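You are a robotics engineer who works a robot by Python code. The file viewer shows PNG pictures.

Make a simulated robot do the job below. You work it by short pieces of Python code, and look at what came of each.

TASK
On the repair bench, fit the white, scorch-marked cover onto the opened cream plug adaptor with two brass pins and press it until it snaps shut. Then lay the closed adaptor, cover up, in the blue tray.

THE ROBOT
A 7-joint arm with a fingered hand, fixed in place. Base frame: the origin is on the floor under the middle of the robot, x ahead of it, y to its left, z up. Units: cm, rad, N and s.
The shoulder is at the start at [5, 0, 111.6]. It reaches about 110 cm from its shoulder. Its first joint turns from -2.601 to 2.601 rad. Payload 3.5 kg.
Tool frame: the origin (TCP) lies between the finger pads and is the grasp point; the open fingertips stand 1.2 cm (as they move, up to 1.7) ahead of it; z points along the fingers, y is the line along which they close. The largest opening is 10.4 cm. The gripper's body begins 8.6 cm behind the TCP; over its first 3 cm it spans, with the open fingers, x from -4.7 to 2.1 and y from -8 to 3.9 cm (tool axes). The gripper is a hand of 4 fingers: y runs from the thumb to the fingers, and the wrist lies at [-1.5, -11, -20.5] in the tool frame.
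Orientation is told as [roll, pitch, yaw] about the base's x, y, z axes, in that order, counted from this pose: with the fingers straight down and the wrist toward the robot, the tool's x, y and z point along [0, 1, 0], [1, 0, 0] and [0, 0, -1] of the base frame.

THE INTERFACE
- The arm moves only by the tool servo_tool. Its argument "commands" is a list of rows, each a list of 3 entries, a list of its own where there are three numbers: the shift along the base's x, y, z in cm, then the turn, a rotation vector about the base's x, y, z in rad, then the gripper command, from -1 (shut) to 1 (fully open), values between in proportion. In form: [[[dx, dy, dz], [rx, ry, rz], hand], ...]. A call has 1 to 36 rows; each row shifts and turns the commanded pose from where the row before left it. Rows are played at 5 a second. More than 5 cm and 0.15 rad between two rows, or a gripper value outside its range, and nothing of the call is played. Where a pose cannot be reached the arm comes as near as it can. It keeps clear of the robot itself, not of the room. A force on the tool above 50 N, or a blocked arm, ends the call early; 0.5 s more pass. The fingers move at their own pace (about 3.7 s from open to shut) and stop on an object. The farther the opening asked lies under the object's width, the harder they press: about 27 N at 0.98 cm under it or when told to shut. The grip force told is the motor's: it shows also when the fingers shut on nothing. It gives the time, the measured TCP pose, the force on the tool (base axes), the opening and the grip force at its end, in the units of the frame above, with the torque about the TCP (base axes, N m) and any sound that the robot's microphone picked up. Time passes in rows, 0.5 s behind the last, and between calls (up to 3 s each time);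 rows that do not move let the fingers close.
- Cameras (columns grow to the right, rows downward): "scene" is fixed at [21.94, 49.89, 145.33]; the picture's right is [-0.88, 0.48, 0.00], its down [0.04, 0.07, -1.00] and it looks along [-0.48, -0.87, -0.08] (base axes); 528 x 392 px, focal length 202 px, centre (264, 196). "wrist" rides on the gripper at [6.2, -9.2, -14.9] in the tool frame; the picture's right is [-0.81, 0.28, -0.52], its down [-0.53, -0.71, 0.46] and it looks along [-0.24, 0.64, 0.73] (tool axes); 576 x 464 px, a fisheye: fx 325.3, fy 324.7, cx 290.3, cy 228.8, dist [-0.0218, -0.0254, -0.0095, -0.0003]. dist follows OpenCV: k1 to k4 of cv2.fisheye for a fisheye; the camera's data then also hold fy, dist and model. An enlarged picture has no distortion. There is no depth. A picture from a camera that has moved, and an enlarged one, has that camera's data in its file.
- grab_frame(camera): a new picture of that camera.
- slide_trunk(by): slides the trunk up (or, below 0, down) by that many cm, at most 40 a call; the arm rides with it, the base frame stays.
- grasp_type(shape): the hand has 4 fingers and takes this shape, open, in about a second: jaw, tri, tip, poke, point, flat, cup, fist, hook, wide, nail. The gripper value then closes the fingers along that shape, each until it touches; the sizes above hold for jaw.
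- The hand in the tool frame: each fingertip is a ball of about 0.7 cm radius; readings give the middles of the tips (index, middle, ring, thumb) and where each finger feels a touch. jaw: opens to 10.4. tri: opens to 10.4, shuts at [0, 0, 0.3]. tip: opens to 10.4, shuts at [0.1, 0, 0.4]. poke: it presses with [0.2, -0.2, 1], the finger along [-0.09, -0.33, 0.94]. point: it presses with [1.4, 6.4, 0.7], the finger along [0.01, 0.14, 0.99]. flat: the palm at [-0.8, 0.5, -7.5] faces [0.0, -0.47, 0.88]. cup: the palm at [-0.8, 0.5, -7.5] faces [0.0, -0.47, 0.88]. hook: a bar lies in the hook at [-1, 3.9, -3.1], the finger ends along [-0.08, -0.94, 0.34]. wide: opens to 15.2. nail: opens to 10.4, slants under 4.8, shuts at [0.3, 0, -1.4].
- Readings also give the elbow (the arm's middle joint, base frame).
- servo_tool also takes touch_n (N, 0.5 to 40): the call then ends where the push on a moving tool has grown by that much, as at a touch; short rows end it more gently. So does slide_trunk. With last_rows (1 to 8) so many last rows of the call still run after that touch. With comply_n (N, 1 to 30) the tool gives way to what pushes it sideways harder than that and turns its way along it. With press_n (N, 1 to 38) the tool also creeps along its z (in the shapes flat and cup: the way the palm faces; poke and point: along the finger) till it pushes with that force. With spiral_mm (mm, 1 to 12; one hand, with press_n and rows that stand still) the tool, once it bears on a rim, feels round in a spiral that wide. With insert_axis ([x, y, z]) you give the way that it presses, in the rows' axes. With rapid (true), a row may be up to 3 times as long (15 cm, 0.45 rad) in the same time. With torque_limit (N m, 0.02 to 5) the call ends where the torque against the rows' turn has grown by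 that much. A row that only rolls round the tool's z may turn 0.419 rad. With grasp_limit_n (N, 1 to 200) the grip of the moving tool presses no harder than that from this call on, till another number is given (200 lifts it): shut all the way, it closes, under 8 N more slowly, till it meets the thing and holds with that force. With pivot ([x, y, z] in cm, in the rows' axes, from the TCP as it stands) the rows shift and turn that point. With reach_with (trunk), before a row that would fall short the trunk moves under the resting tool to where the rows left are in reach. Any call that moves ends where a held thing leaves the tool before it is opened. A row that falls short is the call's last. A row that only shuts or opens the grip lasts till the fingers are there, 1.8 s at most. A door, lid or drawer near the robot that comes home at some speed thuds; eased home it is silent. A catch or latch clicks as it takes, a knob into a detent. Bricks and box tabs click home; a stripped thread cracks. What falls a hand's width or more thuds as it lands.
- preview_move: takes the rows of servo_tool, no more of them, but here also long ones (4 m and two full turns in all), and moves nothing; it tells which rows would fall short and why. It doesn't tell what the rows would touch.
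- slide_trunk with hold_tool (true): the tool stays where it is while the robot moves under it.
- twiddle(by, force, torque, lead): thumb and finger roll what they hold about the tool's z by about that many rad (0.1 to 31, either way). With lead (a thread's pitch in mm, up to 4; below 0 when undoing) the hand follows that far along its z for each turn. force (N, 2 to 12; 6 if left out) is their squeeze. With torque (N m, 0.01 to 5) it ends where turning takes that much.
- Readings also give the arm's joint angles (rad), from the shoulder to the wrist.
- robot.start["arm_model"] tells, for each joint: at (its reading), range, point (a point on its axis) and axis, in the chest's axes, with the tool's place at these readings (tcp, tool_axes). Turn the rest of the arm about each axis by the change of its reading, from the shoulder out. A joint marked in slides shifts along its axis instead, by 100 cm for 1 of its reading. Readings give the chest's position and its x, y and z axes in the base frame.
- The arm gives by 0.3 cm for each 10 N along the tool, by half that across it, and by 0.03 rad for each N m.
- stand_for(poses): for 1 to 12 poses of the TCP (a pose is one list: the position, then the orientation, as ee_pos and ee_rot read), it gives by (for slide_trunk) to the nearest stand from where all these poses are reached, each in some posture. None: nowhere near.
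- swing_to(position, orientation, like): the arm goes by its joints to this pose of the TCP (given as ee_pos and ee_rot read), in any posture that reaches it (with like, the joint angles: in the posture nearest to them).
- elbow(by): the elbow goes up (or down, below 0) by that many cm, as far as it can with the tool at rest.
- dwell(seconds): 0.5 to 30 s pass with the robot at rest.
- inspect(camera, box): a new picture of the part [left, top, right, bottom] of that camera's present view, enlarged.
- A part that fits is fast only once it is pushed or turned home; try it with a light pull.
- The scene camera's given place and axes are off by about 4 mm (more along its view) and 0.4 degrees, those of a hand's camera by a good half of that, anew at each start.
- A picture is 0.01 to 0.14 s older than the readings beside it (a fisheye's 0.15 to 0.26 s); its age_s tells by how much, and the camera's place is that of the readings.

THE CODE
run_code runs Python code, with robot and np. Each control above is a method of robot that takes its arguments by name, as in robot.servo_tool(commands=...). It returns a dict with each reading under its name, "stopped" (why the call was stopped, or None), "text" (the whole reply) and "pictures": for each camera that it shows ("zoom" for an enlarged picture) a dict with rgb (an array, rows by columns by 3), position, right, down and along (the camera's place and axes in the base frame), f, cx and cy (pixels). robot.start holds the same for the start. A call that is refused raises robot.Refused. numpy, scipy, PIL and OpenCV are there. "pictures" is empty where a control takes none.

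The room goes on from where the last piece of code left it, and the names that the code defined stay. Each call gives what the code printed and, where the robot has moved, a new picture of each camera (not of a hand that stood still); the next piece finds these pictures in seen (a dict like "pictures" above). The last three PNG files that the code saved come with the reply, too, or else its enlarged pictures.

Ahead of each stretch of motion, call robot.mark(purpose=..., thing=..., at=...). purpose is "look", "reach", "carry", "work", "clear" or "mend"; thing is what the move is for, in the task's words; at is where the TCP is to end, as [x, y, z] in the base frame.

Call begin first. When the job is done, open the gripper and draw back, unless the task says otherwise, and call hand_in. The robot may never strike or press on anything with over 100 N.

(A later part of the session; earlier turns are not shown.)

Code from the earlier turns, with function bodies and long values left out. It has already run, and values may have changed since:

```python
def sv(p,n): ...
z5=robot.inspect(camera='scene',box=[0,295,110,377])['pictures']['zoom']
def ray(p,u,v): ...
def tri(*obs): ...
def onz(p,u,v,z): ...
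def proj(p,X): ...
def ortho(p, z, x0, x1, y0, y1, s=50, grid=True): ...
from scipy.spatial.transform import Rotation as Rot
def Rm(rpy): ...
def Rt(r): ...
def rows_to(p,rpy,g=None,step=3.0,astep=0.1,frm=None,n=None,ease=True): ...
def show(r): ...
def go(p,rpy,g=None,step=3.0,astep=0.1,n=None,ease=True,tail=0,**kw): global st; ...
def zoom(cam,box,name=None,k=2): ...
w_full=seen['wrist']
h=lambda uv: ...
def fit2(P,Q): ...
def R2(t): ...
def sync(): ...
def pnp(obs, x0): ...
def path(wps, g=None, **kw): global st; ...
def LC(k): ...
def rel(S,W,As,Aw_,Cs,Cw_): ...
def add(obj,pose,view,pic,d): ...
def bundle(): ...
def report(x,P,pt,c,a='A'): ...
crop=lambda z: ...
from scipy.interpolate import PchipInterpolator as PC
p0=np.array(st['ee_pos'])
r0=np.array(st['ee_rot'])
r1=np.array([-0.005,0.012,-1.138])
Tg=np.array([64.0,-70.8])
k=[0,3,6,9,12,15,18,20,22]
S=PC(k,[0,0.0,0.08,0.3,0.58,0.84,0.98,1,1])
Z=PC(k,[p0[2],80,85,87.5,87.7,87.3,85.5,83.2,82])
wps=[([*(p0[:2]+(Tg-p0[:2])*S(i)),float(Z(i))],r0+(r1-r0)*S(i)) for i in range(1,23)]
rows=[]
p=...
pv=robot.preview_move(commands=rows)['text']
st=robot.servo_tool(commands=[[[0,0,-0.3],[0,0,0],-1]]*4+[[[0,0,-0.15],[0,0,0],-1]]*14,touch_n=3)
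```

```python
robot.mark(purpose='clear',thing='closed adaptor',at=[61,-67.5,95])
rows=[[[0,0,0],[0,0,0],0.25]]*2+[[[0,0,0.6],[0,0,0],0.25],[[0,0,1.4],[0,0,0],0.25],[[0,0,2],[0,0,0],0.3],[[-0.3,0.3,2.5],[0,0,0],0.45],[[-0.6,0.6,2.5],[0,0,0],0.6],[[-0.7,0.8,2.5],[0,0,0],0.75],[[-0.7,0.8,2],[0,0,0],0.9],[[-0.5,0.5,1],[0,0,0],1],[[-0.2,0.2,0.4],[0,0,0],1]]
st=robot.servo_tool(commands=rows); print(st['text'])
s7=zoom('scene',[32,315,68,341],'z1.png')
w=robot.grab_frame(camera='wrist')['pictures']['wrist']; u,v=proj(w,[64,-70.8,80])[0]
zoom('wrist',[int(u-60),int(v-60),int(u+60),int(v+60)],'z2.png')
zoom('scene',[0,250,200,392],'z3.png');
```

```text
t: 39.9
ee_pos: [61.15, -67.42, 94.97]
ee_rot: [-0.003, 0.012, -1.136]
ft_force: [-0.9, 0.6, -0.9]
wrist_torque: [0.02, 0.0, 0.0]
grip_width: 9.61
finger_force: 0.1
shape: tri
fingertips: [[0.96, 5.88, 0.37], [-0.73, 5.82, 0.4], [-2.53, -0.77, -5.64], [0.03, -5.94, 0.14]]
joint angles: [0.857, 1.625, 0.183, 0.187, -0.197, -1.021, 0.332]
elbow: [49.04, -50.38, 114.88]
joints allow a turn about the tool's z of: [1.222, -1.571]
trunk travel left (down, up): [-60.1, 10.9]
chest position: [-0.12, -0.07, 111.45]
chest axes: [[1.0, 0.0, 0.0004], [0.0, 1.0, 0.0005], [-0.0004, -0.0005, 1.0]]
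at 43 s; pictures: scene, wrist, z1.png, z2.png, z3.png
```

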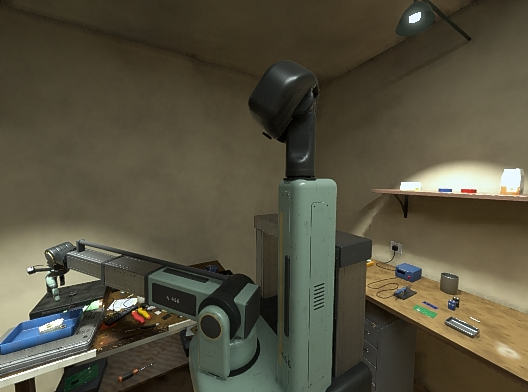

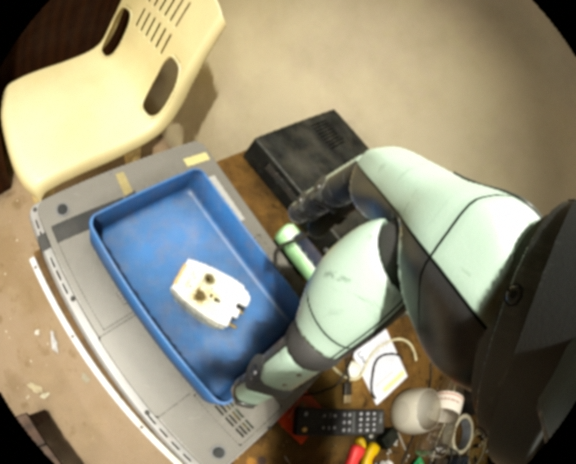

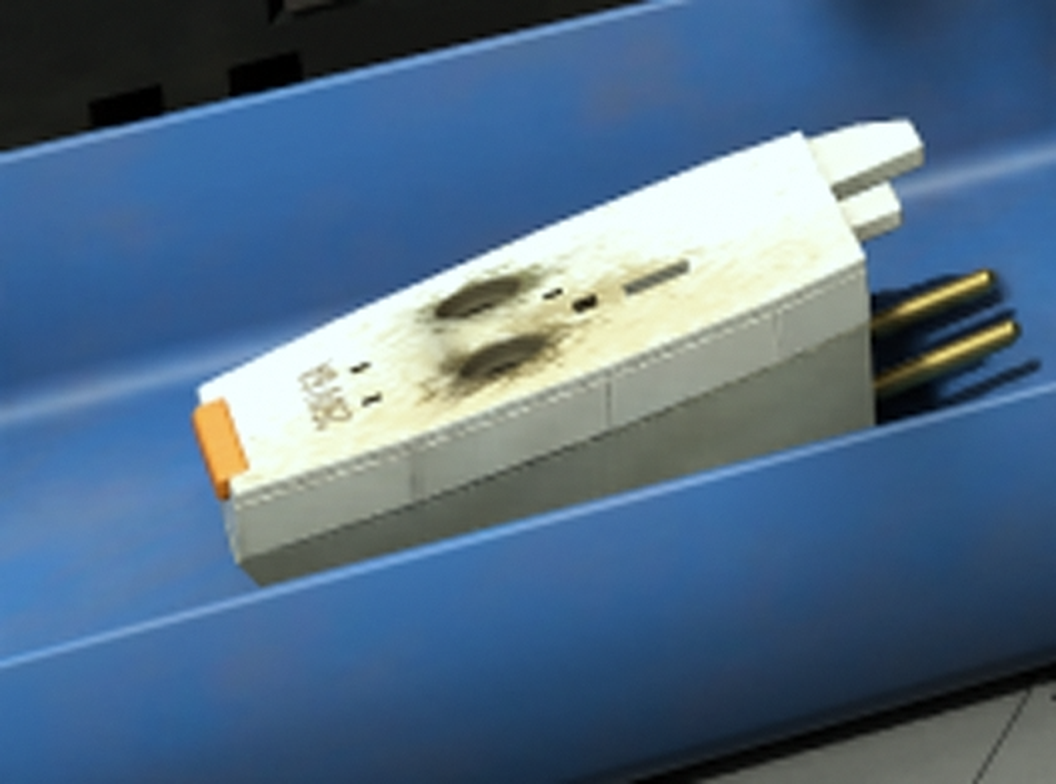

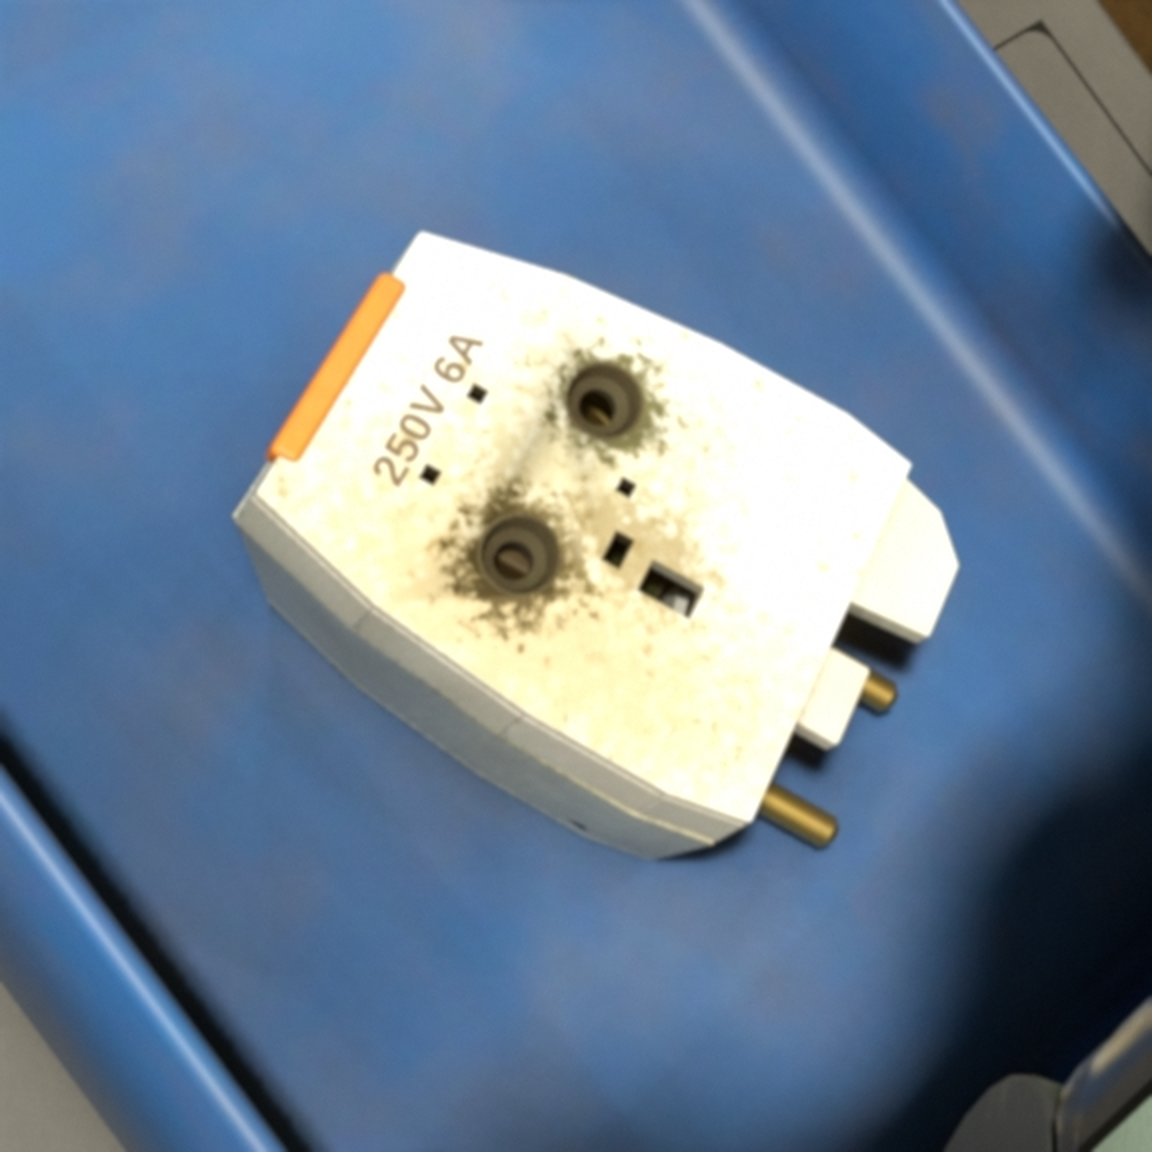

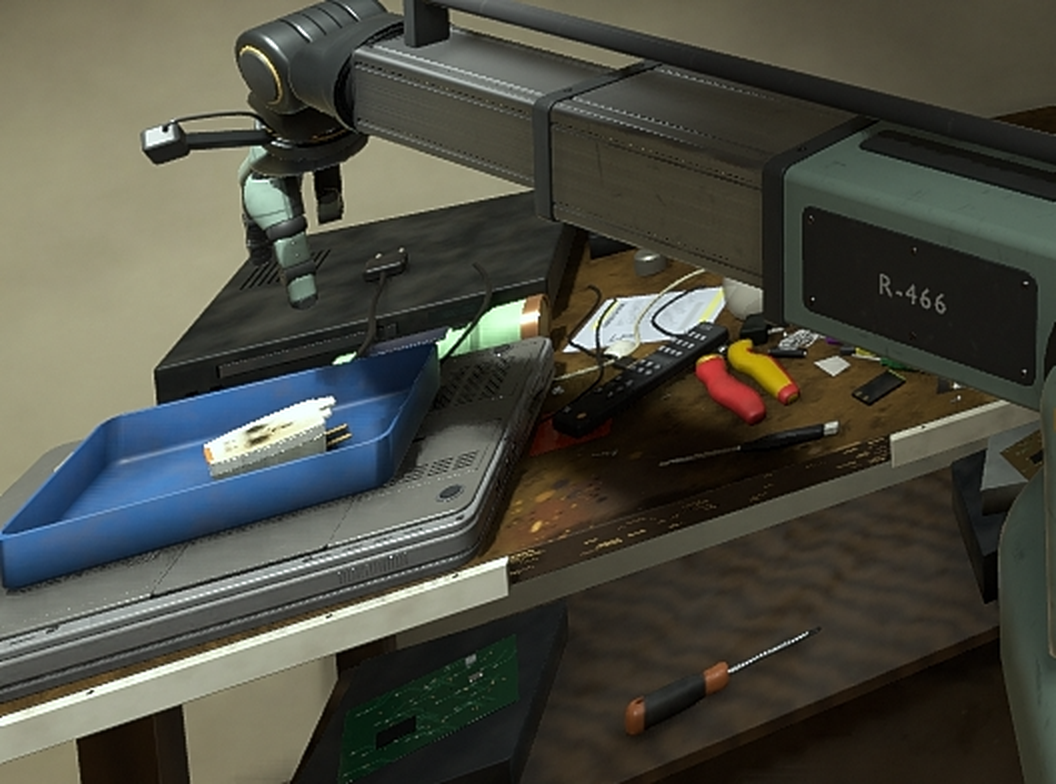

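Request:
hand_in()

```text
Handed in.
```

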